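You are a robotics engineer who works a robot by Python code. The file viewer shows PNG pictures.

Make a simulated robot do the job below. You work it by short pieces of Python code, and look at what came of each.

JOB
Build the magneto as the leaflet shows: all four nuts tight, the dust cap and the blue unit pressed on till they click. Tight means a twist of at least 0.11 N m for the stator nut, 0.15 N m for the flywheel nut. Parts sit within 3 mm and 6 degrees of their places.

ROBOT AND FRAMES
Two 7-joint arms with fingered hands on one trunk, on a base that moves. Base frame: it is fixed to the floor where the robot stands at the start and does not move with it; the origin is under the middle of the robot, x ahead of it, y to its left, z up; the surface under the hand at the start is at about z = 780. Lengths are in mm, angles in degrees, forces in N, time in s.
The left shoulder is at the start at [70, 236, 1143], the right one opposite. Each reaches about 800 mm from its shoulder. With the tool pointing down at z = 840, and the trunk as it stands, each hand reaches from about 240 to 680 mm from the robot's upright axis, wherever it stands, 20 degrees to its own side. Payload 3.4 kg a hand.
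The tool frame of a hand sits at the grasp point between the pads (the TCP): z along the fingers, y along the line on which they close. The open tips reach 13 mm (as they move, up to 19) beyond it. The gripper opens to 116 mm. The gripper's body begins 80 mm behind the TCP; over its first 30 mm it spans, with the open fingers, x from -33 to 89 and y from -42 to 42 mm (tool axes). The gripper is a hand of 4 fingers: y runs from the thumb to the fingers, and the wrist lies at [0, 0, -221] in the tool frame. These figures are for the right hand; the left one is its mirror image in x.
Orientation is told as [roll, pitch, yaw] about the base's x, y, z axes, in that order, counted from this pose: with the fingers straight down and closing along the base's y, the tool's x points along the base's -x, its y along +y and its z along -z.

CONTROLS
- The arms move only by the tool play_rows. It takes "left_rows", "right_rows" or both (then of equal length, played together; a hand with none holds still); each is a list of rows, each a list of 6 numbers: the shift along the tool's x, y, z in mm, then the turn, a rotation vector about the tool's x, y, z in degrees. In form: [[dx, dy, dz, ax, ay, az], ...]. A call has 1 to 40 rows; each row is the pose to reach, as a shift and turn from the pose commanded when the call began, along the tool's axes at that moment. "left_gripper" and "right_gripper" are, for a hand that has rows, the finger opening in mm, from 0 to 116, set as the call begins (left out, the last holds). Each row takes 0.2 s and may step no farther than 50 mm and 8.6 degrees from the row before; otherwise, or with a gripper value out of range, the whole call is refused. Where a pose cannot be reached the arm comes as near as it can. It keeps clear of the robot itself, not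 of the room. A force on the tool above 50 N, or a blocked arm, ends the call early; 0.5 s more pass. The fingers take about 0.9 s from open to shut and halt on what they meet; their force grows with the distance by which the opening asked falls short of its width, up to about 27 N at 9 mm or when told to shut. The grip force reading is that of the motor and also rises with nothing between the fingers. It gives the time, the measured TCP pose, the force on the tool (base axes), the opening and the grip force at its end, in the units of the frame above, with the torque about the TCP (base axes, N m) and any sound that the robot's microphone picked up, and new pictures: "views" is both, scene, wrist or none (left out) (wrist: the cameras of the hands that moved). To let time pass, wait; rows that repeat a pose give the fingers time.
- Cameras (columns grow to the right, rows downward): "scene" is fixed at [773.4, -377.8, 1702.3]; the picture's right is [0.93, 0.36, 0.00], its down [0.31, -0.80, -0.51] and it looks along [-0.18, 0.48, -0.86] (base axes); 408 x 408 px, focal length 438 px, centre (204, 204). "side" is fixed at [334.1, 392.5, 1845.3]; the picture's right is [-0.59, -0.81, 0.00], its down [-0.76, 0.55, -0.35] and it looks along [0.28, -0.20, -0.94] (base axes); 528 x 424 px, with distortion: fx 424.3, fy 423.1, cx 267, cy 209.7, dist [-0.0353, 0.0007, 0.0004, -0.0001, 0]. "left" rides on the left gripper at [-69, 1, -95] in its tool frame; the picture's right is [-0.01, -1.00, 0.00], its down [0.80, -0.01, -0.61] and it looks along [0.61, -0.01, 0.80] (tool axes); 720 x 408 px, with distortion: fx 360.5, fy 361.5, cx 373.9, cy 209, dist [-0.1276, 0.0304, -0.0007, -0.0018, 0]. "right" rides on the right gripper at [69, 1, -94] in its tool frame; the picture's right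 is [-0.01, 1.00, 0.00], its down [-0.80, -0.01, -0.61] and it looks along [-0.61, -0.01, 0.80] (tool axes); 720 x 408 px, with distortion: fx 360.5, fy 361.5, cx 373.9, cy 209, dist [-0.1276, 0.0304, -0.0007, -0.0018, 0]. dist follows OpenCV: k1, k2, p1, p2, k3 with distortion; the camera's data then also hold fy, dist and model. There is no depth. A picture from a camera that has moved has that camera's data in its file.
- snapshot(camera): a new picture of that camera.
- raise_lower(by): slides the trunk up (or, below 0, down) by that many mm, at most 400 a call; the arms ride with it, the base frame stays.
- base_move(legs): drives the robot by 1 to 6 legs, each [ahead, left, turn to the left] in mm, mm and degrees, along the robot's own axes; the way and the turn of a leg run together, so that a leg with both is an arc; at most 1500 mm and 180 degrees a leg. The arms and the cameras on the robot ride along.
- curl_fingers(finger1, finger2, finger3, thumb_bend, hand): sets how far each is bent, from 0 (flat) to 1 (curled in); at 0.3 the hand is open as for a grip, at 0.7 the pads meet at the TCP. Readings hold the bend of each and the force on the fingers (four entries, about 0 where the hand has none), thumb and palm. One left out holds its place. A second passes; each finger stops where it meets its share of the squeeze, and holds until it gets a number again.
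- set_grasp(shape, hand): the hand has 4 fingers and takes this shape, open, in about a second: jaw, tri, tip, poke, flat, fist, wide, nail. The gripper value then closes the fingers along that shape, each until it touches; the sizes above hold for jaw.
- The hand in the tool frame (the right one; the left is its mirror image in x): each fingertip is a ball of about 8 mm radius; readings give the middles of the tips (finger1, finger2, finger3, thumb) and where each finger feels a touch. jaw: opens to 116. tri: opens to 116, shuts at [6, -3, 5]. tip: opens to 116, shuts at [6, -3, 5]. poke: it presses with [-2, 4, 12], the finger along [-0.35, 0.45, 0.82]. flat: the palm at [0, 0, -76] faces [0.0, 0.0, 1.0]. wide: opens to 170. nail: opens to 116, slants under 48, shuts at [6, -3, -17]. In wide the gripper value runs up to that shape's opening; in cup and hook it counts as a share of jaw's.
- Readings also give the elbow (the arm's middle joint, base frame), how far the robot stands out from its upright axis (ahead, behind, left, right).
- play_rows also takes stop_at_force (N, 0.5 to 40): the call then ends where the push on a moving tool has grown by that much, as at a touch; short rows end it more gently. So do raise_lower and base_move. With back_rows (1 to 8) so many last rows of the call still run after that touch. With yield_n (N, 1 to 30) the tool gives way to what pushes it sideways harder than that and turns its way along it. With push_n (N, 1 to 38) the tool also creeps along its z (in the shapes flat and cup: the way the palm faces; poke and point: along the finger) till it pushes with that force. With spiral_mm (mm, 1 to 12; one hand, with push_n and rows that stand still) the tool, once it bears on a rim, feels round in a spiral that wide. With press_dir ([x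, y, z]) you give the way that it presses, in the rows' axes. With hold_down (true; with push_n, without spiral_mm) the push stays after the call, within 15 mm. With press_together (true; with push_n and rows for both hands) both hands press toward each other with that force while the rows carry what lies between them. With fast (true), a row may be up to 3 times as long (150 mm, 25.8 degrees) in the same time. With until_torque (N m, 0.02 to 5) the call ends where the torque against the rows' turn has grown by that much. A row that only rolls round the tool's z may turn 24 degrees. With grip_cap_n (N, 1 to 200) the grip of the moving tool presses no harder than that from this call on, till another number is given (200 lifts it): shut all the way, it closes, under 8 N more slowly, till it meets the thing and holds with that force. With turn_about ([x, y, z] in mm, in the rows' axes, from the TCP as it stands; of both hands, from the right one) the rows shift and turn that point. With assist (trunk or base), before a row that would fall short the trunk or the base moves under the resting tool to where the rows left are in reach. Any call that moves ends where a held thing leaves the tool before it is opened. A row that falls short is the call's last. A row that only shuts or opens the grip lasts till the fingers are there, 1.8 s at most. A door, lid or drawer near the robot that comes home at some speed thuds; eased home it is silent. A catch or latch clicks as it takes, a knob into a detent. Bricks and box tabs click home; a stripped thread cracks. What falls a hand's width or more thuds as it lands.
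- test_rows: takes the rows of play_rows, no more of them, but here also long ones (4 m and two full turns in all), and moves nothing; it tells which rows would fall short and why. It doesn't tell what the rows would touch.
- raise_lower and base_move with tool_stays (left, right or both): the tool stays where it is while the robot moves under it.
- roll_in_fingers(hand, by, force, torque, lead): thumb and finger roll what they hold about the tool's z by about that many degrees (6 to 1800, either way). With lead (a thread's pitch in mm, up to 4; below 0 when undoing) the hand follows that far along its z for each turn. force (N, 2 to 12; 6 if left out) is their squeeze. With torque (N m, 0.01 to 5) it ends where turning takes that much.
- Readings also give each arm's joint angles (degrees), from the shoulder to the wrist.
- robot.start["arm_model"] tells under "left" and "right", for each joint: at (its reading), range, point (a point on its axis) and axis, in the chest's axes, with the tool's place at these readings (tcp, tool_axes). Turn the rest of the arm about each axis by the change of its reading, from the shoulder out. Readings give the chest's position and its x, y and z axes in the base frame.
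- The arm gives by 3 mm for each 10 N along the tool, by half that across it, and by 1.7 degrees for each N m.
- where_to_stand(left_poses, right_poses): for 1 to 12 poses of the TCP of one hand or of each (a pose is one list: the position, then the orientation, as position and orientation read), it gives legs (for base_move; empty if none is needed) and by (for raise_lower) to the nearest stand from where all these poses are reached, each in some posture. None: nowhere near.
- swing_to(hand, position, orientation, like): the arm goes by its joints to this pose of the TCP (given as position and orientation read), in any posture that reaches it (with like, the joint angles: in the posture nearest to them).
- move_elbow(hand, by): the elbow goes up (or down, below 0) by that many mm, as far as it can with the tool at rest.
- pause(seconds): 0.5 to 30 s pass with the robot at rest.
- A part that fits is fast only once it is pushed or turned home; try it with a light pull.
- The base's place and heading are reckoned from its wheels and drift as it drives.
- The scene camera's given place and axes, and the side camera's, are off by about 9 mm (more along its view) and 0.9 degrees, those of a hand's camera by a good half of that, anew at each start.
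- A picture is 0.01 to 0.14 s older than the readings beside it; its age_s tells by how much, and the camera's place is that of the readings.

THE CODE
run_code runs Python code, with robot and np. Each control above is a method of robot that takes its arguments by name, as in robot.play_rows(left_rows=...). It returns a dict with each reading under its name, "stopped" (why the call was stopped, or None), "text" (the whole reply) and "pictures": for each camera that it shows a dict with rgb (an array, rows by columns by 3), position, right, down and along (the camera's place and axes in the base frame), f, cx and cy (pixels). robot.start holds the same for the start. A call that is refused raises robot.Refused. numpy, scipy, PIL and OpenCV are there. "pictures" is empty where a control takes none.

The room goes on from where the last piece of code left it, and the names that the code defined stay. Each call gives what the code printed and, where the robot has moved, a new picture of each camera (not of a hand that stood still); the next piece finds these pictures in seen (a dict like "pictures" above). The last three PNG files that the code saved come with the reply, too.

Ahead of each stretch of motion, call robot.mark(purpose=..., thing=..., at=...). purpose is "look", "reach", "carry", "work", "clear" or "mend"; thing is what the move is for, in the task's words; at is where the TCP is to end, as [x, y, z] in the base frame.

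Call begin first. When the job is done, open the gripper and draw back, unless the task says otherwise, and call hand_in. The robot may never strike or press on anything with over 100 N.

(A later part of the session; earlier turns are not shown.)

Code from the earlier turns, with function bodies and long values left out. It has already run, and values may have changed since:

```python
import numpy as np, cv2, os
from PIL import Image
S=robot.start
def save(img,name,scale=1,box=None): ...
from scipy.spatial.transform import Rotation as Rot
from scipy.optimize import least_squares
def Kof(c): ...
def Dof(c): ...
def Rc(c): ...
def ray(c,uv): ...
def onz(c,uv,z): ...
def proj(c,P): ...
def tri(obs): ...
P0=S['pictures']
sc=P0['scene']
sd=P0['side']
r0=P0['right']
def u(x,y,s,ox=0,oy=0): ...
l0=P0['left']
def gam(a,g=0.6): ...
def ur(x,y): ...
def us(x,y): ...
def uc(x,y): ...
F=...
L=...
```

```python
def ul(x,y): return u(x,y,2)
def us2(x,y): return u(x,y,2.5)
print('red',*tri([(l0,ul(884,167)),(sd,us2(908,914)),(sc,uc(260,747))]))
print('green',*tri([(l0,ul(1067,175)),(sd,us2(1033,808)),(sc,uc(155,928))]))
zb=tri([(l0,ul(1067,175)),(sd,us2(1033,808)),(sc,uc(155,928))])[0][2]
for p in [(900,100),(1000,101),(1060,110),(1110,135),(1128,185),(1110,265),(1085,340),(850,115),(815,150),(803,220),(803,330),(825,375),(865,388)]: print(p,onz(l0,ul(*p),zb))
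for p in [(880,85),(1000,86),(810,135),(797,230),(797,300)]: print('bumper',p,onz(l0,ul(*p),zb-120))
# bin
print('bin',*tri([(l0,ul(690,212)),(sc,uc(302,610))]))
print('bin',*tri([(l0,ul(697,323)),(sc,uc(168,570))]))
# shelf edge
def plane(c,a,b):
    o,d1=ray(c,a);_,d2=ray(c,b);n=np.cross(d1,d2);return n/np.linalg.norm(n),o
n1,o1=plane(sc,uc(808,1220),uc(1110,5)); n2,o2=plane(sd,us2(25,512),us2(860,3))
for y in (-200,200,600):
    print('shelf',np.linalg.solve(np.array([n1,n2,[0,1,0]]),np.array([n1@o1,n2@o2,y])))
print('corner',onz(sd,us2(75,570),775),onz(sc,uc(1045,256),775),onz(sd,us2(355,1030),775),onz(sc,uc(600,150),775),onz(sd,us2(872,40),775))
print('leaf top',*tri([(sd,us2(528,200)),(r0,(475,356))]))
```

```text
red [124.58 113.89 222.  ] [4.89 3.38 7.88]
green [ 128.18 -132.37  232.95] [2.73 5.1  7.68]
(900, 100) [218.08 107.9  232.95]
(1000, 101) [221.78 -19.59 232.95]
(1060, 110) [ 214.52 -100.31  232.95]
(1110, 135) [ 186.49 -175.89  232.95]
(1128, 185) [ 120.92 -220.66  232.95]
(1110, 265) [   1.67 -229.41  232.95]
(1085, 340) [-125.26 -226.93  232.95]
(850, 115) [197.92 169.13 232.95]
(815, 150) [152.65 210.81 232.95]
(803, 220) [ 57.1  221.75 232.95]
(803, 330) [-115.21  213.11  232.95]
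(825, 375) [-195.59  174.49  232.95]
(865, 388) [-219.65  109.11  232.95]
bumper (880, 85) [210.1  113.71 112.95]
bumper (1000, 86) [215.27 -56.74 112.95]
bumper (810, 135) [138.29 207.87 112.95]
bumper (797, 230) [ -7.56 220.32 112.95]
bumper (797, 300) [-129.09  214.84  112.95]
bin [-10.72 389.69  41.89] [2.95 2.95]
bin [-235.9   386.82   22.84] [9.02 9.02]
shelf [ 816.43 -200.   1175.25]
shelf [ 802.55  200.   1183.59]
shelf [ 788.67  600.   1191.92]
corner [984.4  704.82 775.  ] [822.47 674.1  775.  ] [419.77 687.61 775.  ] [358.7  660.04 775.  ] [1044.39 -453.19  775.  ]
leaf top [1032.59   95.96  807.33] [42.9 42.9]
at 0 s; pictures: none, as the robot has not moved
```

```python
AM=S['arm_model']
R0=np.diag([-1.,1,-1])
def Rori(o): return Rot.from_euler('xyz',o,degrees=True).as_matrix()@R0
def oriR(R): return Rot.from_matrix(R@R0.T).as_euler('xyz',degrees=True)
def fk(q,hand='left'):
    m=AM[hand]; R=np.eye(3); t=np.zeros(3); pts=[]
    for i in range(7):
        p=np.array(m['point'][i]); a=np.array(m['axis'][i]); a=a/np.linalg.norm(a)
        pts.append(R@p+t)
        Ri=Rot.from_rotvec(a*np.radians(q[i]-m['at'][i])).as_matrix()
        t=t+R@(p-Ri@p); R=R@Ri
    return R@np.array(m['tcp'])+t, R@np.array(m['tool_axes']).T, np.array(pts)
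def ik(p,R,chest,Rch,q0,hand='left',margin=3):
    pl=Rch.T@(np.asarray(p)-chest); Rl=Rch.T@R
    rg=np.array(AM[hand]['range'])
    def f(q):
        a,b,_=fk(q,hand)
        return np.r_[a-pl,200*Rot.from_matrix(b@Rl.T).as_rotvec(),0.003*(q-q0)]
    r=least_squares(f,np.clip(q0,rg[:,0]+margin+.1,rg[:,1]-margin-.1),bounds=(rg[:,0]+margin,rg[:,1]-margin),max_nfev=60)
    return r.x,np.linalg.norm(r.fun[:6]),fk(r.x,hand)[2]@Rch.T+chest
T={'bear':(470,479,785),'cam':(534,590,790),'seal':(505,385,780),'stator':(687,220,790),'nut':(463,328,780),'nut3':(554,166,780),'coil1':(475,180,785),'coil1up':(475,180,880),'coil2':(470,245,785),'fly':(637,549,815),'flyup':(637,549,900),'wash':(473,580,770),'shaft':(714,-96,830),'shaftup':(714,-96,960),'studC':(762,-136,830),'sock':(732,-233,825)}
for st in [(90,60,-60,1143),(80,60,-55,1143),(80,60,-60,1200)]:
    Rch=Rot.from_euler('z',st[2],degrees=True).as_matrix(); ch=np.array([st[0],st[1],st[3]])
    print(st)
    for k,p in T.items():
        q,e,pts=ik(p,Rori([0,0,180]),ch,Rch,np.array([50,70,-50,90,90,-80,-40.]))
        print('  ',k,np.round(q),round(e,1),'elbow',np.round(pts[3]))
```

```text
(90, 60, -60, 1143)
   bear [  16.  117. -144.  101.   62.   37.  -22.] 0.0 elbow [ 519.  290. 1241.]
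   cam [  75.  144. -138.   59.  138.  -53. -138.] 0.0 elbow [ 375.  388. 1176.]
   seal [   5.  125. -120.  117.   63.   21.  -18.] 0.0 elbow [ 520.  261. 1280.]
   stator [ 50. 123. -97. 105. 103. -45. -54.] 0.0 elbow [ 492.  326. 1220.]
   nut [  21.  136. -125.  132.   97.    4.  -61.] 0.0 elbow [ 467.  293. 1304.]
   nut3 [ 42. 128. -99. 136.  74. -37. -17.] 0.0 elbow [ 476.  325. 1250.]
   coil1 [  25.  130. -100.  141.   69.  -21.  -12.] 28.2 elbow [ 490.  294. 1280.]
   coil1up [ 46. 144. -90. 141. 105. -54. -42.] 60.8 elbow [ 413.  338. 1286.]
   coil2 [  37.  142. -119.  141.   65.  -19.  -26.] 10.3 elbow [ 425.  329. 1292.]
   fly [  82.  137. -122.   54.  119.  -64. -122.] 0.0 elbow [ 412.  381. 1155.]
   flyup [  68.  141. -111.   59.  124.  -71. -121.] 0.0 elbow [ 400.  377. 1206.]
   wash [ -35.   80. -126.   70.   92.   70.  -17.] 0.0 elbow [ 530.  299. 1096.]
   shaft [ 47.  75. -54.  89.  80. -83. -19.] 0.0 elbow [ 591.  180. 1092.]
   shaftup [  60.   76.  -48.   91.   83. -103.  -18.] 0.0 elbow [ 595.  177. 1118.]
   studC [ 57.  62. -57.  67.  75. -87. -29.] 0.0 elbow [ 593.  117. 1074.]
   sock [ 66.  43. -62.  51.  70. -88. -26.] 0.0 elbow [ 576.   28. 1069.]
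(80, 60, -55, 1143)
   bear [  47.  144. -134.  105.  144.  -25. -126.] 0.0 elbow [ 361.  377. 1273.]
   cam [  79.  144. -127.   64.  121.  -57. -127.] 0.0 elbow [ 339.  413. 1165.]
   seal [  42.  141. -122.  119.  114.  -21.  -86.] 0.0 elbow [ 385.  366. 1281.]
   stator [ 46. 115. -88. 103. 102. -49. -52.] 0.0 elbow [ 487.  341. 1207.]
   nut [  28.  138. -118.  134.   76.   -8.  -42.] 0.0 elbow [ 418.  337. 1303.]
   nut3 [ 41. 121. -91. 133.  76. -42. -17.] 0.0 elbow [ 470.  346. 1232.]
   coil1 [ 19. 126. -86. 141.  70. -26.  -8.] 23.0 elbow [ 482.  313. 1273.]
   coil1up [ 37. 144. -81. 141. 113. -48. -48.] 50.1 elbow [ 393.  343. 1310.]
   coil2 [  36.  136. -109.  141.   68.  -25.  -25.] 10.0 elbow [ 416.  352. 1283.]
   fly [  81.  132. -119.   57.  116.  -65. -117.] 0.0 elbow [ 399.  400. 1155.]
   flyup [  70.  137. -104.   62.  116.  -73. -115.] 0.0 elbow [ 382.  400. 1197.]
   wash [  68.  144. -140.   75.  141.  -42. -137.] 0.0 elbow [ 338.  407. 1203.]
   shaft [ 53.  64. -56.  81.  75. -88. -22.] 0.0 elbow [ 574.  174. 1072.]
   shaftup [  67.   65.  -52.   84.   78. -105.  -21.] 0.0 elbow [ 582.  168. 1107.]
   studC [ 64.  50. -60.  56.  72. -88. -33.] 0.0 elbow [ 574.  103. 1071.]
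   sock [ 74.  29. -71.  32.  73. -84. -34.] 0.0 elbow [ 542.    2. 1084.]
(80, 60, -60, 1200)
   bear [  -3.   98. -132.   94.   83.   45.  -27.] 0.0 elbow [ 545.  272. 1218.]
   cam [  94.  144. -137.   47.  121.  -57. -135.] 0.0 elbow [ 366.  388. 1166.]
   seal [   6.  113. -119.  109.   76.   21.  -27.] 0.0 elbow [ 532.  270. 1283.]
   stator [  43.  112. -100.   97.  108.  -36.  -56.] 0.0 elbow [ 519.  299. 1253.]
   nut [  16.  118. -122.  124.  116.   14.  -72.] 0.0 elbow [ 515.  284. 1299.]
   nut3 [ 32. 115. -98. 126.  65. -28.  -5.] 0.0 elbow [ 516.  294. 1275.]
   coil1 [  42.  120. -116.  139.   37.  -31.   13.] 0.0 elbow [ 490.  319. 1277.]
   coil1up [ -5. 140. -80. 141. 161.  -7. -93.] 36.9 elbow [ 498.  200. 1392.]
   coil2 [  38.  126. -123.  135.   31.  -19.   12.] 0.0 elbow [ 471.  324. 1301.]
   fly [  98.  133. -129.   41.  112.  -64. -124.] 0.0 elbow [ 422.  370. 1158.]
   flyup [  82.  138. -115.   53.  113.  -70. -120.] 0.0 elbow [ 399.  382. 1213.]
   wash [ -31.   73. -127.   60.   93.   65.  -12.] 0.0 elbow [ 503.  305. 1121.]
   shaft [ 43.  70. -57.  81.  77. -77. -22.] 0.0 elbow [ 578.  166. 1128.]
   shaftup [ 54.  76. -51.  89.  82. -94. -20.] 0.0 elbow [ 583.  179. 1164.]
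   studC [ 54.  56. -59.  57.  74. -80. -33.] 0.0 elbow [ 577.   98. 1112.]
   sock [ 64.  37. -65.  37.  70. -80. -33.] 0.0 elbow [ 549.    2. 1111.]
at 0 s; pictures: none, as the robot has not moved
```

```python
import itertools
rg=np.array(AM['left']['range'])
def best(p,st,yaw=180):
    Rch=Rot.from_euler('z',st[2],degrees=True).as_matrix(); ch=np.array([st[0],st[1],st[3]])
    q,e,pts=ik(p,Rori([0,0,yaw]),ch,Rch,np.array([40,70,-50,90,80,-70,-30.]))
    return q,e,pts
for st in [(105,-20,-40,1200),(105,-35,-33,1180),(105,-10,-45,1200),(105,-30,-36,1143)]:
    print(st)
    for k,p in T.items():
        q,e,pts=best(p,st)
        print('  ',k,np.round(q),round(e,1),'elbow',np.round(pts[3]))
```

```text
(105, -20, -40, 1200)
   bear [  58.  129. -132.   92.  129.  -28. -120.] 0.0 elbow [ 344.  382. 1266.]
   cam [ 106.  126. -133.   43.  106.  -63. -133.] 0.0 elbow [ 354.  382. 1142.]
   seal [  43.  123. -118.  108.  110.  -20.  -86.] 0.0 elbow [ 392.  365. 1284.]
   stator [ 29.  98. -71.  94.  96. -47. -55.] 0.0 elbow [ 486.  326. 1215.]
   nut [  27.  121. -111.  122.   65.  -10.  -35.] 0.0 elbow [ 417.  348. 1302.]
   nut3 [ 25. 105. -79. 124.  67. -40. -18.] 0.0 elbow [ 472.  334. 1242.]
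   coil1 [ 27. 111. -93. 138.  46. -36.  -1.] 0.0 elbow [ 452.  342. 1263.]
   coil1up [-18. 144. -55. 141. 145.  -7. -78.] 30.8 elbow [ 483.  204. 1394.]
   coil2 [  29.  119. -103.  133.   48.  -25.  -12.] 0.0 elbow [ 426.  348. 1290.]
   fly [  69.   99. -144.   39.  161.  -55. -136.] 3.4 elbow [ 459.  346. 1188.]
   flyup [  61.  113. -110.   49.  132.  -65. -125.] 0.0 elbow [ 418.  367. 1231.]
   wash [  96.  135. -135.   57.  111.  -54. -133.] 0.0 elbow [ 307.  389. 1162.]
   shaft [ 51.  50. -60.  79.  67. -85. -27.] 0.0 elbow [ 556.  162. 1091.]
   shaftup [  62.   54.  -55.   87.   73. -101.  -24.] 0.0 elbow [ 569.  168. 1132.]
   studC [ 63.  37. -68.  54.  70. -82. -36.] 0.0 elbow [ 564.   89. 1104.]
   sock [ 68.  16. -66.  31.  64. -80. -37.] 0.0 elbow [ 534.  -10. 1109.]
(105, -35, -33, 1180)
   bear [  46.  124. -117.   95.  130.  -29. -117.] 0.0 elbow [ 334.  384. 1262.]
   cam [  81.  109. -139.   47.  138.  -54. -137.] 0.0 elbow [ 370.  388. 1171.]
   seal [  45.  122. -108.  109.  101.  -30.  -81.] 0.0 elbow [ 345.  382. 1261.]
   stator [ 30.  91. -61.  92.  90. -59. -55.] 0.0 elbow [ 457.  343. 1170.]
   nut [ 25. 123. -99. 124.  80. -18. -51.] 0.0 elbow [ 374.  363. 1291.]
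   nut3 [ 27. 101. -71. 124.  71. -49. -25.] 0.0 elbow [ 436.  357. 1208.]
   coil1 [ 27. 110. -82. 138.  56. -42. -12.] 0.0 elbow [ 412.  364. 1241.]
   coil1up [  5. 134. -54. 141. 104. -32. -42.] 27.1 elbow [ 405.  303. 1356.]
   coil2 [ 28. 118. -91. 134.  61. -31. -25.] 0.0 elbow [ 385.  366. 1273.]
   fly [  23.   93.  -91.   36.  153.  -60. -133.] 0.0 elbow [ 444.  353. 1167.]
   flyup [  61.  106.  -96.   48.  120.  -72. -121.] 0.0 elbow [ 399.  377. 1203.]
   wash [  73.  117. -138.   62.  140.  -45. -138.] 0.0 elbow [ 334.  397. 1192.]
   shaft [ 62.  42. -69.  74.  70. -85. -29.] 0.0 elbow [ 546.  156. 1086.]
   shaftup [  69.   44.  -59.   80.   72. -103.  -27.] 0.0 elbow [ 556.  157. 1119.]
   studC [ 67.  26. -65.  45.  66. -85. -41.] 0.0 elbow [ 544.   73. 1090.]
   sock [ 75.  -0. -71.  11.  69. -78. -46.] 3.6 elbow [ 497.  -43. 1117.]
(105, -10, -45, 1200)
   bear [  63.  135. -137.   91.  129.  -29. -122.] 0.0 elbow [ 344.  375. 1264.]
   cam [ 105.  132. -130.   41.  106.  -64. -136.] 0.0 elbow [ 362.  373. 1140.]
   seal [  49.  128. -126.  108.  111.  -19.  -89.] 0.0 elbow [ 394.  360. 1284.]
   stator [ 31. 104. -80.  96. 101. -42. -56.] 0.0 elbow [ 501.  312. 1235.]
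   nut [ -3. 117. -98. 122. 114.  11. -73.] 0.0 elbow [ 500.  289. 1302.]
   nut3 [ 26. 109. -85. 126.  65. -34. -14.] 0.0 elbow [ 490.  316. 1259.]
   coil1 [ 25. 114. -96. 139.  39. -32.   8.] 0.0 elbow [ 476.  321. 1277.]
   coil1up [-14. 142. -65. 141. 161.  -7. -96.] 35.3 elbow [ 493.  200. 1392.]
   coil2 [  32.  121. -111.  134.   42.  -22.   -5.] 0.0 elbow [ 442.  335. 1296.]
   fly [ 109.  118. -135.   35.  108.  -67. -128.] 0.0 elbow [ 429.  355. 1146.]
   flyup [  65.  118. -117.   49.  135.  -64. -128.] 0.0 elbow [ 426.  360. 1234.]
   wash [  97.  142. -133.   55.  109.  -56. -135.] 0.0 elbow [ 311.  380. 1155.]
   shaft [ 47.  57. -57.  83.  69. -83. -24.] 0.0 elbow [ 567.  167. 1098.]
   shaftup [  58.   61.  -52.   91.   75. -100.  -21.] 0.0 elbow [ 578.  173. 1137.]
   studC [ 57.  44. -60.  60.  67. -83. -34.] 0.0 elbow [ 573.   99. 1097.]
   sock [ 65.  26. -67.  43.  67. -81. -31.] 0.0 elbow [ 556.    9. 1104.]
(105, -30, -36, 1143)
   bear [  45.  132. -116.   99.  132.  -32. -120.] 0.0 elbow [ 325.  372. 1252.]
   cam [  71.  117. -127.   53.  135.  -57. -135.] 0.0 elbow [ 362.  388. 1161.]
   seal [  49.  132. -108.  114.  103.  -35.  -84.] 0.0 elbow [ 323.  375. 1245.]
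   stator [ 34. 100. -66.  98.  95. -58. -55.] 0.0 elbow [ 457.  344. 1168.]
   nut [  35.  134. -105.  129.   89.  -24.  -64.] 0.0 elbow [ 341.  356. 1279.]
   nut3 [ 32. 110. -74. 130.  77. -49. -26.] 0.0 elbow [ 430.  353. 1207.]
   coil1 [ 21. 120. -76. 141.  70. -37. -19.] 12.1 elbow [ 417.  344. 1251.]
   coil1up [ 11. 144. -58. 141. 125. -35. -61.] 38.1 elbow [ 384.  280. 1350.]
   coil2 [ 31. 129. -94. 140.  70. -31. -33.] 0.0 elbow [ 367.  354. 1272.]
   fly [  55.  103. -110.   44.  139.  -63. -128.] 0.0 elbow [ 428.  362. 1157.]
   flyup [  68.  113.  -93.   50.  112.  -78. -120.] 0.0 elbow [ 390.  378. 1173.]
   wash [  68.  126. -130.   66.  136.  -48. -137.] 0.0 elbow [ 323.  392. 1179.]
   shaft [ 58.  47. -60.  80.  69. -92. -27.] 0.0 elbow [ 553.  163. 1050.]
   shaftup [  72.   48.  -56.   83.   75. -108.  -25.] 0.0 elbow [ 566.  156. 1095.]
   studC [ 67.  33. -63.  55.  67. -90. -37.] 0.0 elbow [ 559.   91. 1062.]
   sock [ 73.  13. -66.  34.  65. -87. -36.] 0.0 elbow [ 533.   -4. 1075.]
at 0 s; pictures: none, as the robot has not moved
```

```python
import pickle
LOG=[]; ST={'r':S}
def upd(r,tag=''):
    if 'left_position' in r: ST['r']=r
    for k,c in r.get('pictures',{}).items():
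        if k=='left':
            c=dict(c); c['tag']=tag; c['p']=np.array(ST['r']['left_position'],float); c['R']=Rori(ST['r']['left_orientation']); c['tips']=np.array(ST['r']['left_fingertips']); LOG.append(c)
    return r
def pose(): 
    r=ST['r']; return np.array(r['left_position'],float),Rori(r['left_orientation'])
def brief(r):
    print('t',r.get('clock'),'stopped:',r['stopped'])
    for k in ['left_position','left_orientation','left_ft_force','left_moment','left_finger_gap','left_grasp_force','left_finger forces','left_fingertips','left_joint angles','left_elbow','chest position']:
        if k in r: print('  ',k,r[k])
    known=set(S.keys())
    for k in r:
        if k not in known: print('  *',k,r[k])
    for ln in r['text'].split('\n'):
        if ln.split(':')[0] not in r: print('  >',ln)
robot.mark(purpose='reach',thing='parts tray and magneto base',at=[567,0,1072])
r=upd(robot.base_move(legs=[[103,13,-37]]))
print(r['text'])
```

```text
clock: 2.3
left_position: [567.3, 4.0, 1069.8]
left_orientation: [-0.1, 0.0, -36.6]
left_ft_force: [-0.1, -0.1, 0.3]
left_moment: [0.0, 0.01, 0.0]
left_finger_gap: 116.1
left_grasp_force: 0.0
left_shape: jaw
left_bend: [0.3, 0.3, 0.3, 0.3]
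left_finger forces: [0.0, 0.1, 0.1, 0.1, 0.0, 0.0]
left_fingertips: [[-19.0, 66.3, 5.1], [19.3, 65.7, 4.9], [19.0, -65.9, 5.7], [-18.8, -66.7, 4.3]]
left_joint angles: [89.1, 74.3, -59.1, 122.1, 106.9, -115.2, 141.5]
left_elbow: [530.9, 276.4, 1155.1]
right_position: [377.0, -325.2, 1075.3]
right_orientation: [0.1, 0.0, -36.4]
right_ft_force: [0.1, 0.5, 1.3]
right_moment: [-0.03, -0.03, -0.01]
right_finger_gap: 116.1
right_grasp_force: 0.1
right_shape: jaw
right_bend: [0.3, 0.3, 0.3, 0.3]
right_finger forces: [0.0, 0.1, 0.0, 0.1, 0.1, 0.0]
right_fingertips: [[18.4, 66.5, 4.9], [-19.6, 66.8, 4.1], [-18.6, -66.0, 4.9], [20.0, -66.3, 5.3]]
right_joint angles: [91.9, 28.6, -64.1, 105.5, 99.4, -115.3, -10.6]
right_elbow: [154.6, -489.0, 1163.9]
trunk travel left (down, up): [-650.0, 290.0]
robot x, y, heading: [101.3, -21.7, -36.6]
stands out: [456.0, 263.0, 564.0, 412.0]
chest position: [103.2, -21.3, 1144.3]
chest axes: [[0.8035, -0.5954, -0.0017], [0.5954, 0.8035, -0.0011], [0.0021, -0.0001, 1.0]]
at 2 s; pictures: scene, right, left, side
```

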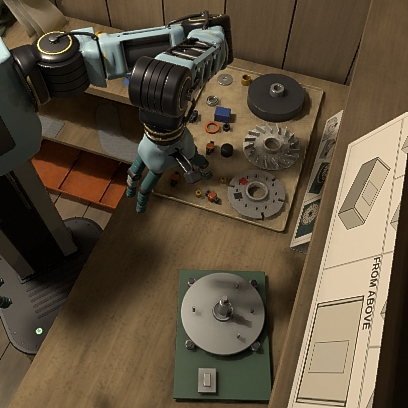

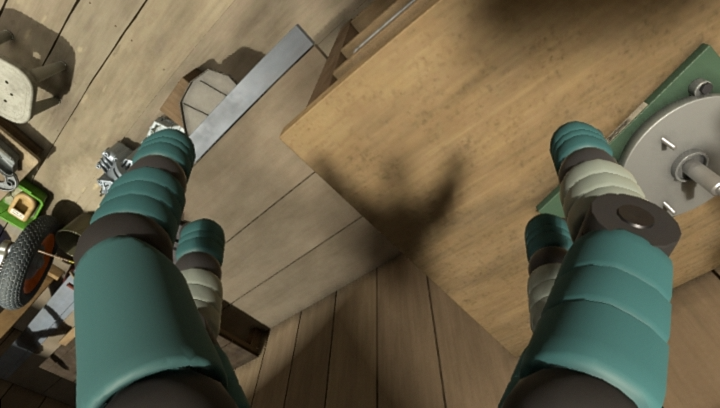

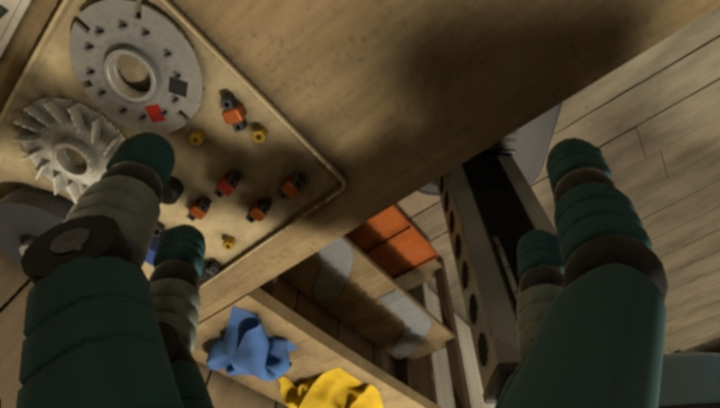

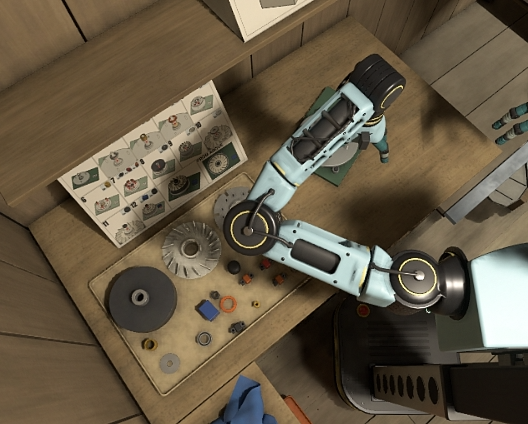

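```python
from scipy.spatial.transform import Slerp
def mkpath(p0,Ra,wps,v=40.,w=7.5,blend=35.,ease=True):
    """wps: list of (pos,R). returns list of (p,R) rows, corners rounded"""
    Ps=[np.asarray(p0,float)]+[np.asarray(a,float) for a,b in wps]; Rs=[Ra]+[b for a,b in wps]
    segT=[max(np.linalg.norm(Ps[i+1]-Ps[i])/v,np.degrees(Rot.from_matrix(Rs[i].T@Rs[i+1]).magnitude())/w,1e-3) for i in range(len(wps))]
    tt=np.r_[0,np.cumsum(segT)]; sl=Slerp(tt,Rot.from_matrix(np.array(Rs))); Ps=np.array(Ps)
    def lin(t): return np.array([np.interp(t,tt,Ps[:,k]) for k in range(3)])
    def pos(t):
        for i in range(1,len(wps)):
            la=np.linalg.norm(Ps[i]-Ps[i-1]); lb=np.linalg.norm(Ps[i+1]-Ps[i])
            if la<1e-6 or lb<1e-6: continue
            ta=segT[i-1]*min(.45,blend/la); tb=segT[i]*min(.45,blend/lb)
            if tt[i]-ta<t<tt[i]+tb:
                s=(t-(tt[i]-ta))/(2*ta) if t<tt[i] else .5+(t-tt[i])/(2*tb)
                return (1-s)**2*lin(tt[i]-ta)+2*s*(1-s)*Ps[i]+s*s*lin(tt[i]+tb)
        return lin(t)
    Tt=tt[-1]
    if ease and Tt>1.0:
        n=int(np.ceil(Tt+(2 if Tt>3 else 1)))
        k=np.arange(n)+.5; wv=np.minimum(1,np.minimum(k/1.6,(n-k)/2.2)); 
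        while Tt*wv.max()/wv.sum()>1.08:
            n+=1;k=np.arange(n)+.5; wv=np.minimum(1,np.minimum(k/1.6,(n-k)/2.2))
        ts=np.cumsum(wv)/wv.sum()*Tt
    else:
        n=max(1,int(np.ceil(Tt-1e-6))); ts=np.arange(1,n+1)/n*Tt
    ts=np.minimum(ts,Tt)
    return [(pos(t),sl(t).as_matrix()) for t in ts]
def torows(path,p0,Ra):
    return [[round(float(x),3) for x in np.r_[Ra.T@(p-p0),np.degrees(Rot.from_matrix(Ra.T@R).as_rotvec())]] for p,R in path]
def plan(wps,**k):
    p0,Ra=pose(); return torows(mkpath(p0,Ra,wps,**k),p0,Ra)
def go(wps,v=40.,w=7.5,blend=35.,ease=True,hold=0,tag='',views='wrist',test=True,quiet=False,**kw):
    rows=plan(wps,v=v,w=w,blend=blend,ease=ease); rows+= [rows[-1]]*hold
    if test:
        t=robot.test_rows(left_rows=rows)['text']
        if 'short' in t.lower() and 'no row' not in t.lower() and 'none' not in t.lower()[:40]: 
            print('TEST:',t); 
            if test!='force': return None
    r=upd(robot.play_rows(left_rows=rows,views=views,**kw),tag)
    if not quiet: print('rows',len(rows)); brief(r)
    return r
def Ryaw(yaw,tilt=0):
    # tilt: about the tool's y; positive swings the fingers toward the tool's +x
    return Rori([0,0,yaw])@Rot.from_euler('y',tilt,degrees=True).as_matrix()
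Rl=Ryaw(180,33); print(Rl)
rows=plan([((640,105,1020),Ryaw(-110,12)),((710,215,965),Rl)])
print(len(rows)); print(robot.test_rows(left_rows=rows)['text'])
```

```text
[[ 0.84 -0.    0.54]
 [-0.   -1.   -0.  ]
 [ 0.54  0.   -0.84]]
22
every row is in reach
left fingertips at the last pose, as now bent (base frame): [[697.0, 149.0, 952.0], [729.0, 149.0, 973.0], [729.0, 281.0, 973.0], [697.0, 281.0, 953.0]]
at 2 s; pictures: scene, side
```

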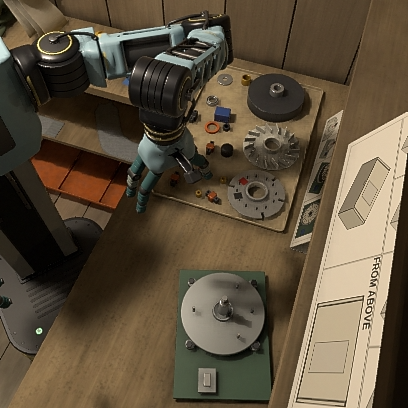

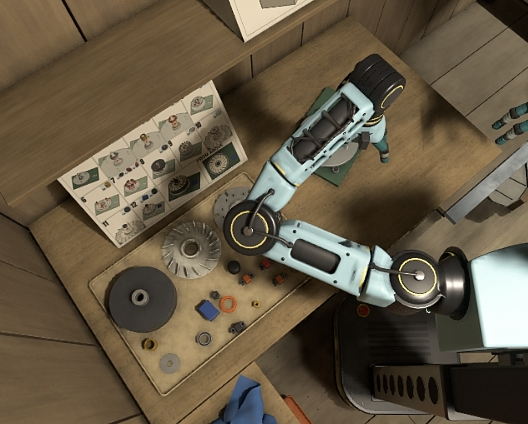

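```python
def go(wps,v=40.,w=7.5,blend=35.,ease=True,hold=0,tag='',views='wrist',test=True,quiet=False,**kw):
    rows=plan(wps,v=v,w=w,blend=blend,ease=ease); rows+= [rows[-1]]*hold
    if test:
        t=robot.test_rows(left_rows=rows)['text']
        if 'every row is in reach' not in t:
            print('TEST:',t)
            if test!='force': return None
    r=upd(robot.play_rows(left_rows=rows,views=views,**kw),tag)
    if not quiet: print('rows',len(rows)); brief(r)
    return r
def snap(n=4,tag=''):
    ims=[]
    for i in range(n):
        r=robot.snapshot(camera='left'); ims.append(r['pictures']['left']['rgb'].astype(np.float32))
    c=dict(r['pictures']['left']); c['rgb']=np.mean(ims,0); c['tag']=tag
    c['p'],c['R']=pose(); c['tips']=np.array(ST['r']['left_fingertips']); LOG.append(c); return c
robot.mark(purpose='look',thing='leaflet',at=[710,215,965])
r=go([((640,105,1020),Ryaw(-110,12)),((710,215,965),Rl)],tag='leaf1')
c=snap(6,'leaf1'); 
save(gam(c['rgb'],.8)[::-1,::-1],'a.png',3,(150,0,570,408))
r=robot.snapshot(camera='left'); print(r['text'], r.keys())
```

```text
rows 22
t 7.8 stopped: None
   left_position [710.3, 214.7, 967.9]
   left_orientation [-0.1, 33.2, -179.9]
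   left_ft_force [-0.2, -0.4, 0.5]
   left_moment [-0.02, 0.0, -0.02]
   left_finger_gap 116.1
   left_grasp_force 0.1
   left_finger forces [0.1, 0.0, 0.0, 0.1, 0.0, 0.1]
   left_fingertips [[-19.0, 66.3, 5.1], [19.3, 65.7, 4.9], [19.0, -65.9, 5.7], [-18.8, -66.7, 4.3]]
   left_joint angles [94.1, 122.9, -90.3, 128.9, 66.9, -69.7, -43.9]
   left_elbow [344.0, 400.0, 1133.8]
   chest position [103.1, -21.1, 1143.9]
  * left joints allow a turn about the tool's z of [130.0, -240.0]
taken dict_keys(['stopped', 'text', 'taken', 'pictures'])
at 8 s; pictures: scene, left, side, a.png
```

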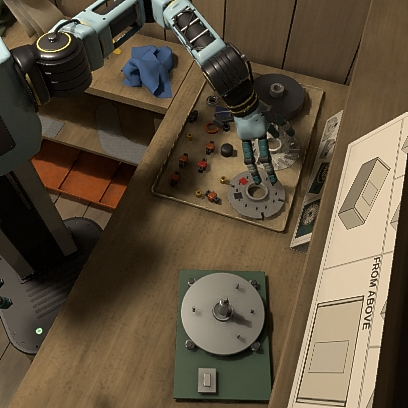

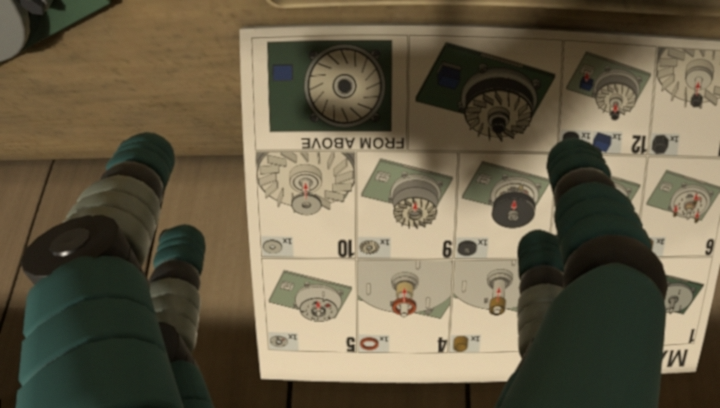

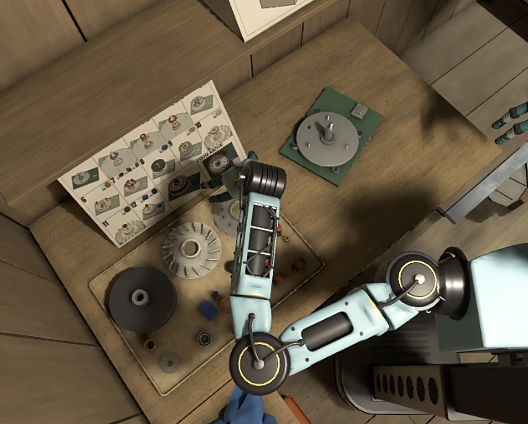

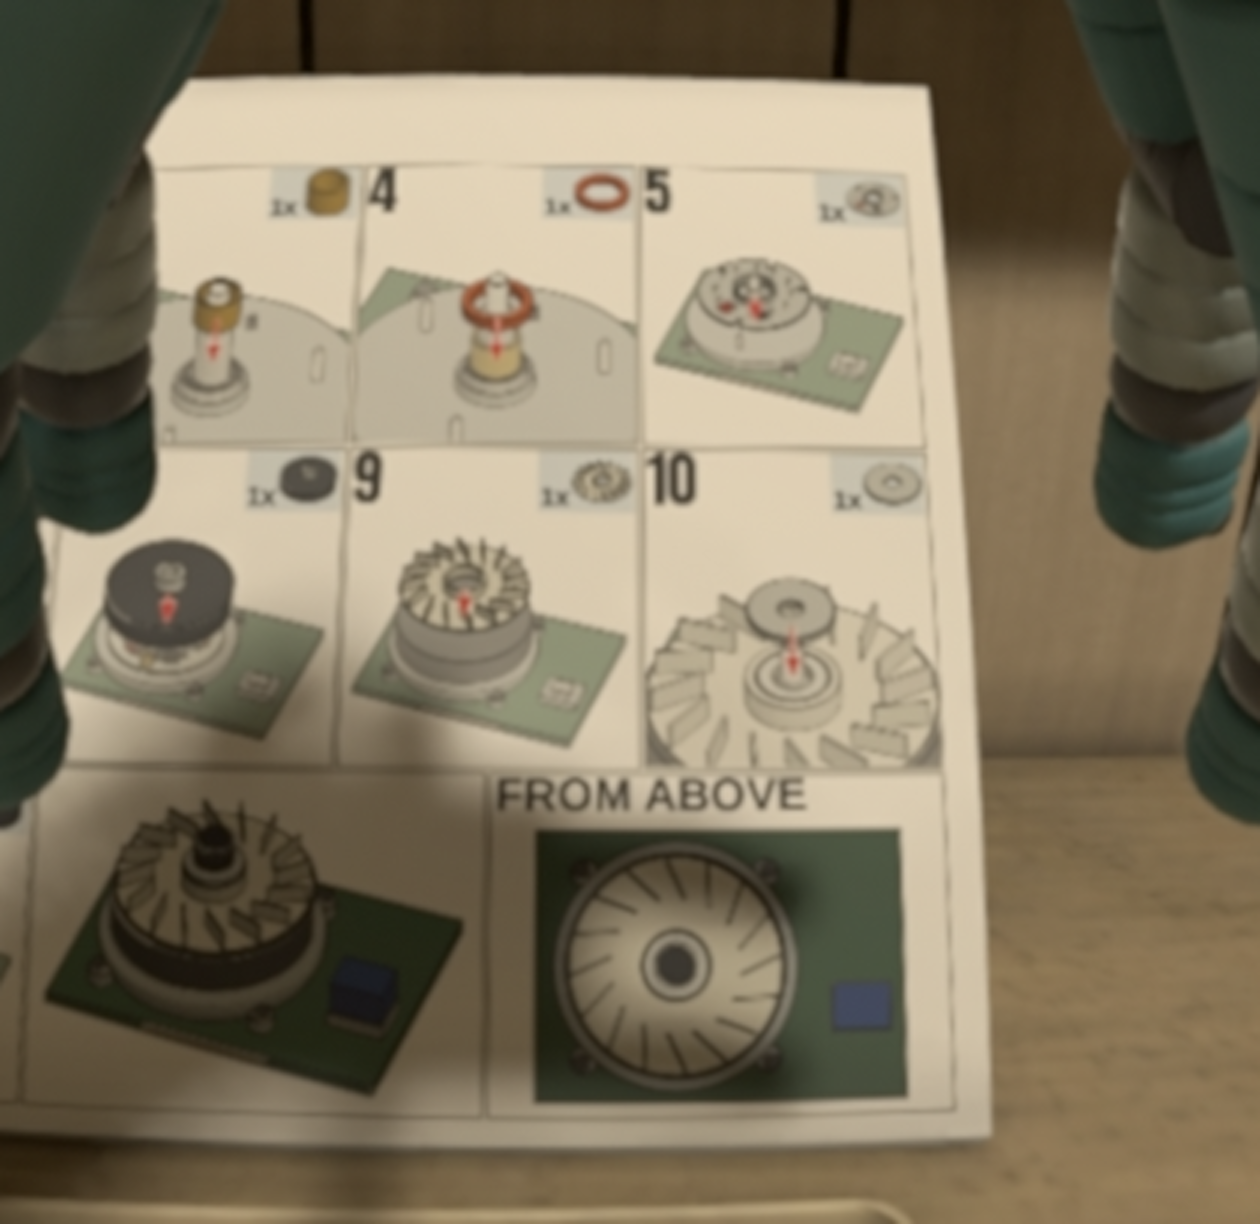

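```python
robot.mark(purpose='look',thing='leaflet',at=[745,435,955])
r=go([((745,435,955),Rl)],tag='leaf2')
c=snap(8,'leaf2'); 
save(gam(c['rgb'],.8)[::-1,::-1],'a.png',3,(150,0,570,408))
```

```text
rows 8
t 9.8 stopped: None
   left_position [746.5, 436.1, 953.5]
   left_orientation [0.0, 32.5, 179.7]
   left_ft_force [0.6, 0.6, 0.4]
   left_moment [0.02, 0.0, 0.03]
   left_finger_gap 116.1
   left_grasp_force 0.1
   left_finger forces [0.0, 0.0, 0.1, 0.0, 0.0, 0.0]
   left_fingertips [[-19.0, 66.3, 5.1], [19.3, 65.7, 4.9], [19.0, -65.9, 5.7], [-18.8, -66.7, 4.3]]
   left_joint angles [97.9, 127.9, -92.1, 90.4, 85.9, -61.5, -91.5]
   left_elbow [320.1, 403.1, 1117.6]
   chest position [104.6, -20.3, 1142.8]
  * left joints allow a turn about the tool's z of [80.0, -260.0]
at 10 s; pictures: scene, left, side, a.png
```

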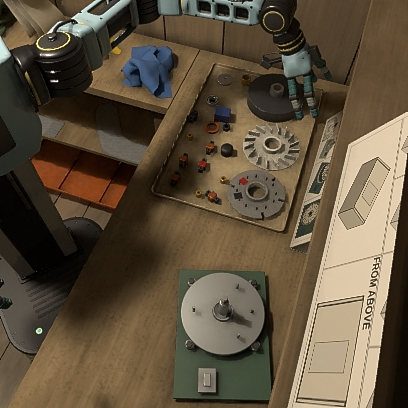

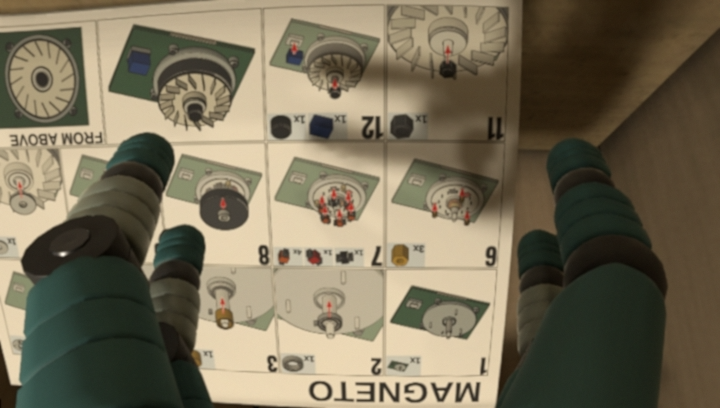

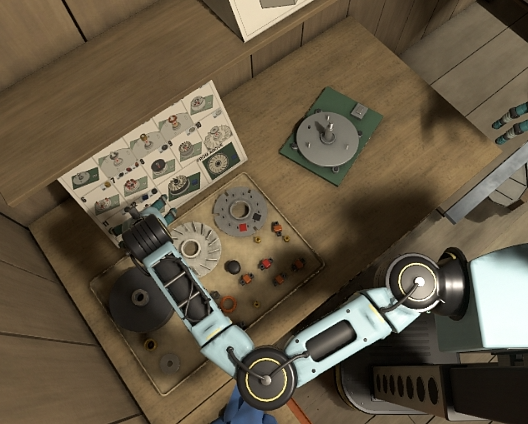

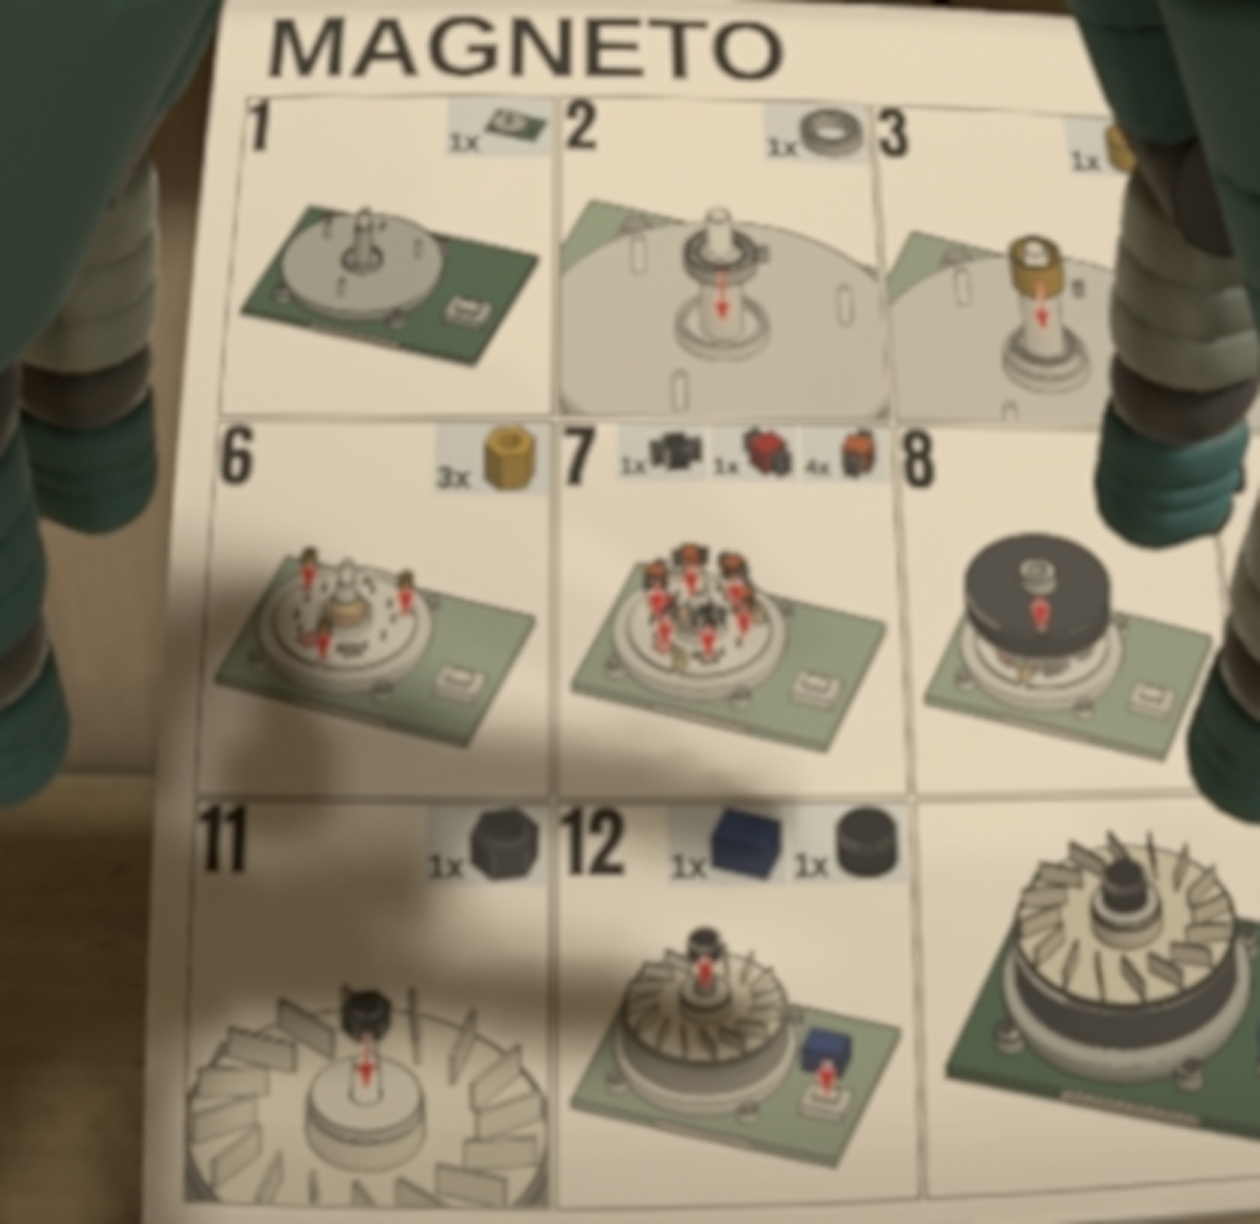

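```python
robot.mark(purpose='reach',thing='bearing',at=[470,480,890])
r=go([((470,480,890),Ryaw(180))],tag='hov_bear')
c=snap(6,'hov_bear'); 
save(gam(c['rgb'],.7),'a.png',3,(150,0,570,408))
```

```text
rows 10
t 12.8 stopped: None
   left_position [468.4, 477.5, 889.5]
   left_orientation [-0.1, 0.5, -179.7]
   left_ft_force [-0.2, 0.1, 0.3]
   left_moment [0.0, -0.01, 0.0]
   left_finger_gap 116.1
   left_grasp_force 0.0
   left_finger forces [0.0, 0.0, 0.0, 0.1, 0.0, 0.0]
   left_fingertips [[-19.0, 66.3, 5.1], [19.3, 65.7, 4.9], [19.0, -65.9, 5.7], [-18.8, -66.7, 4.3]]
   left_joint angles [26.3, 147.0, -104.3, 107.1, 151.1, -38.4, -132.5]
   left_elbow [321.7, 325.0, 1329.6]
   chest position [103.1, -20.7, 1142.1]
  * left joints allow a turn about the tool's z of [40.0, -310.0]
at 13 s; pictures: scene, left, side, a.png
```

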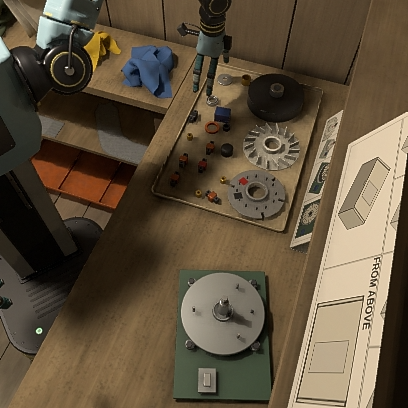

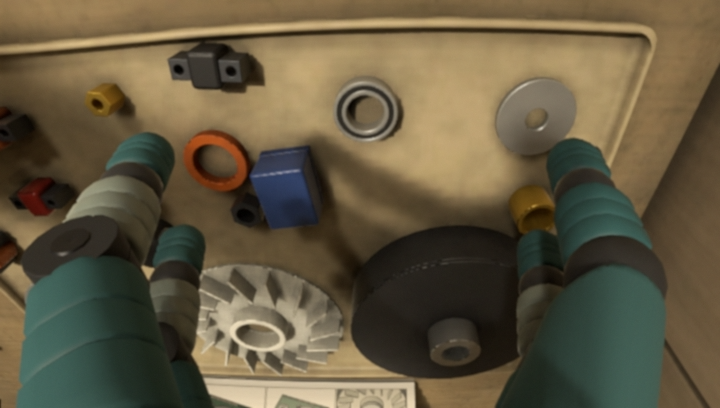

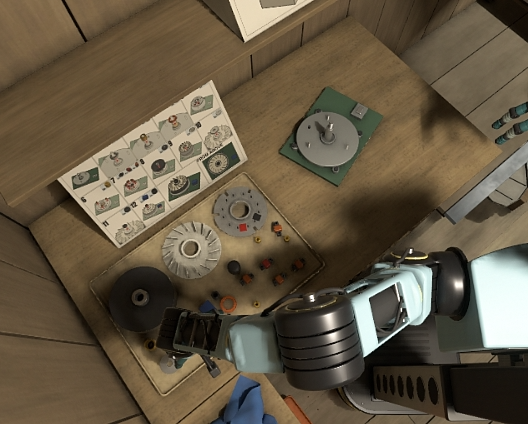

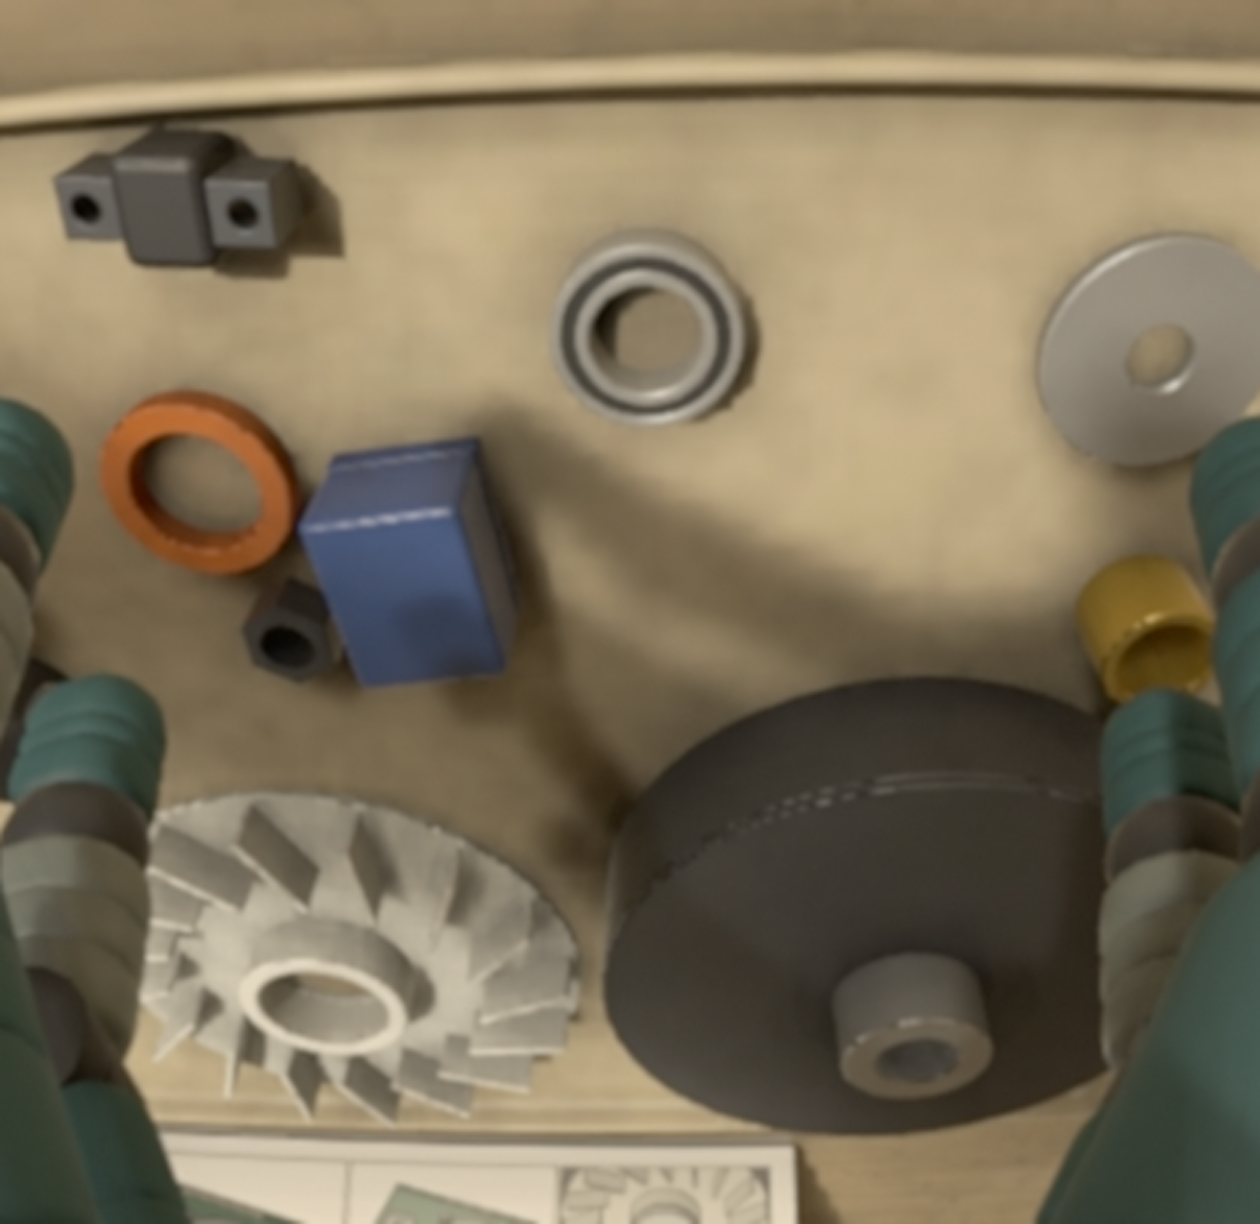

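```python
for i,c in enumerate(LOG): print(i,c['tag'],c['p'],oriR(c['R']), 'mount',c['R'].T@(c['position']-c['p']), (c['R'].T@Rc(c)).T.ravel())
c=LOG[-1]
print(proj(c,c['p']+c['tips']@c['R'].T))
def grid(img,name,scale,box,g=.7,step=20,pts=None,curves=None):
    a=gam(np.clip(img,0,255),g)[box[1]:box[3],box[0]:box[2]]
    a=np.ascontiguousarray(cv2.resize(a,None,fx=scale,fy=scale,interpolation=cv2.INTER_CUBIC))
    def T_(p): return (np.asarray(p)-[box[0],box[1]]+.5)*scale-.5
    if step:
        for x in range((box[0]+step-1)//step*step,box[2],step):
            X=int(T_((x,0))[0]); cv2.line(a,(X,0),(X,8),(0,255,255),1); cv2.putText(a,str(x),(X-12,20),0,.4,(0,255,255),1)
        for y in range((box[1]+step-1)//step*step,box[3],step):
            Y=int(T_((0,y))[1]); cv2.line(a,(0,Y),(8,Y),(0,255,255),1); cv2.putText(a,str(y),(10,Y+4),0,.4,(0,255,255),1)
    if pts is not None:
        for p in pts: cv2.drawMarker(a,tuple(int(round(v)) for v in T_(p)),(0,255,0),cv2.MARKER_CROSS,9,1)
    if curves is not None:
        for cu in curves:
            q=T_(cu); 
            for p in q:
                if np.all(np.abs(p)<1e5): cv2.circle(a,(int(round(p[0])),int(round(p[1]))),1,(0,255,0),-1)
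    Image.fromarray(a).save(name)
grid(LOG[0]['rgb'],'a.png',4,(0,0,360,300))
grid(c['rgb'],'b.png',2,(0,0,720,408),pts=proj(c,c['p']+c['tips']@c['R'].T))
```

```text
0 leaf1 [710.3 214.7 967.9] [  -0.1   33.2 -179.9] mount [-67.34   0.45 -93.06] [-0.01 -1.    0.    0.8  -0.01 -0.61  0.61 -0.    0.8 ]
1 leaf1 [710.3 214.7 967.9] [  -0.1   33.2 -179.9] mount [-67.34   0.45 -93.06] [-0.01 -1.    0.    0.8  -0.01 -0.61  0.61 -0.    0.8 ]
2 leaf2 [746.5 436.1 953.5] [  0.   32.5 179.7] mount [-69.43   2.97 -95.34] [-0.01 -1.   -0.    0.79 -0.01 -0.61  0.61 -0.01  0.79]
3 leaf2 [746.5 436.1 953.5] [  0.   32.5 179.7] mount [-69.43   2.97 -95.34] [-0.01 -1.   -0.    0.79 -0.01 -0.61  0.61 -0.01  0.79]
4 hov_bear [468.4 477.5 889.5] [  -0.1    0.5 -179.7] mount [-69.28  -2.13 -93.1 ] [-0.01 -1.    0.    0.8  -0.01 -0.61  0.61 -0.    0.8 ]
5 hov_bear [468.4 477.5 889.5] [  -0.1    0.5 -179.7] mount [-69.28  -2.13 -93.1 ] [-0.01 -1.    0.    0.8  -0.01 -0.61  0.61 -0.    0.8 ]
[[155.35 145.4 ]
 [191.47 237.27]
 [540.3  237.56]
 [577.29 150.31]]
at 13 s; pictures: a.png, b.png
```

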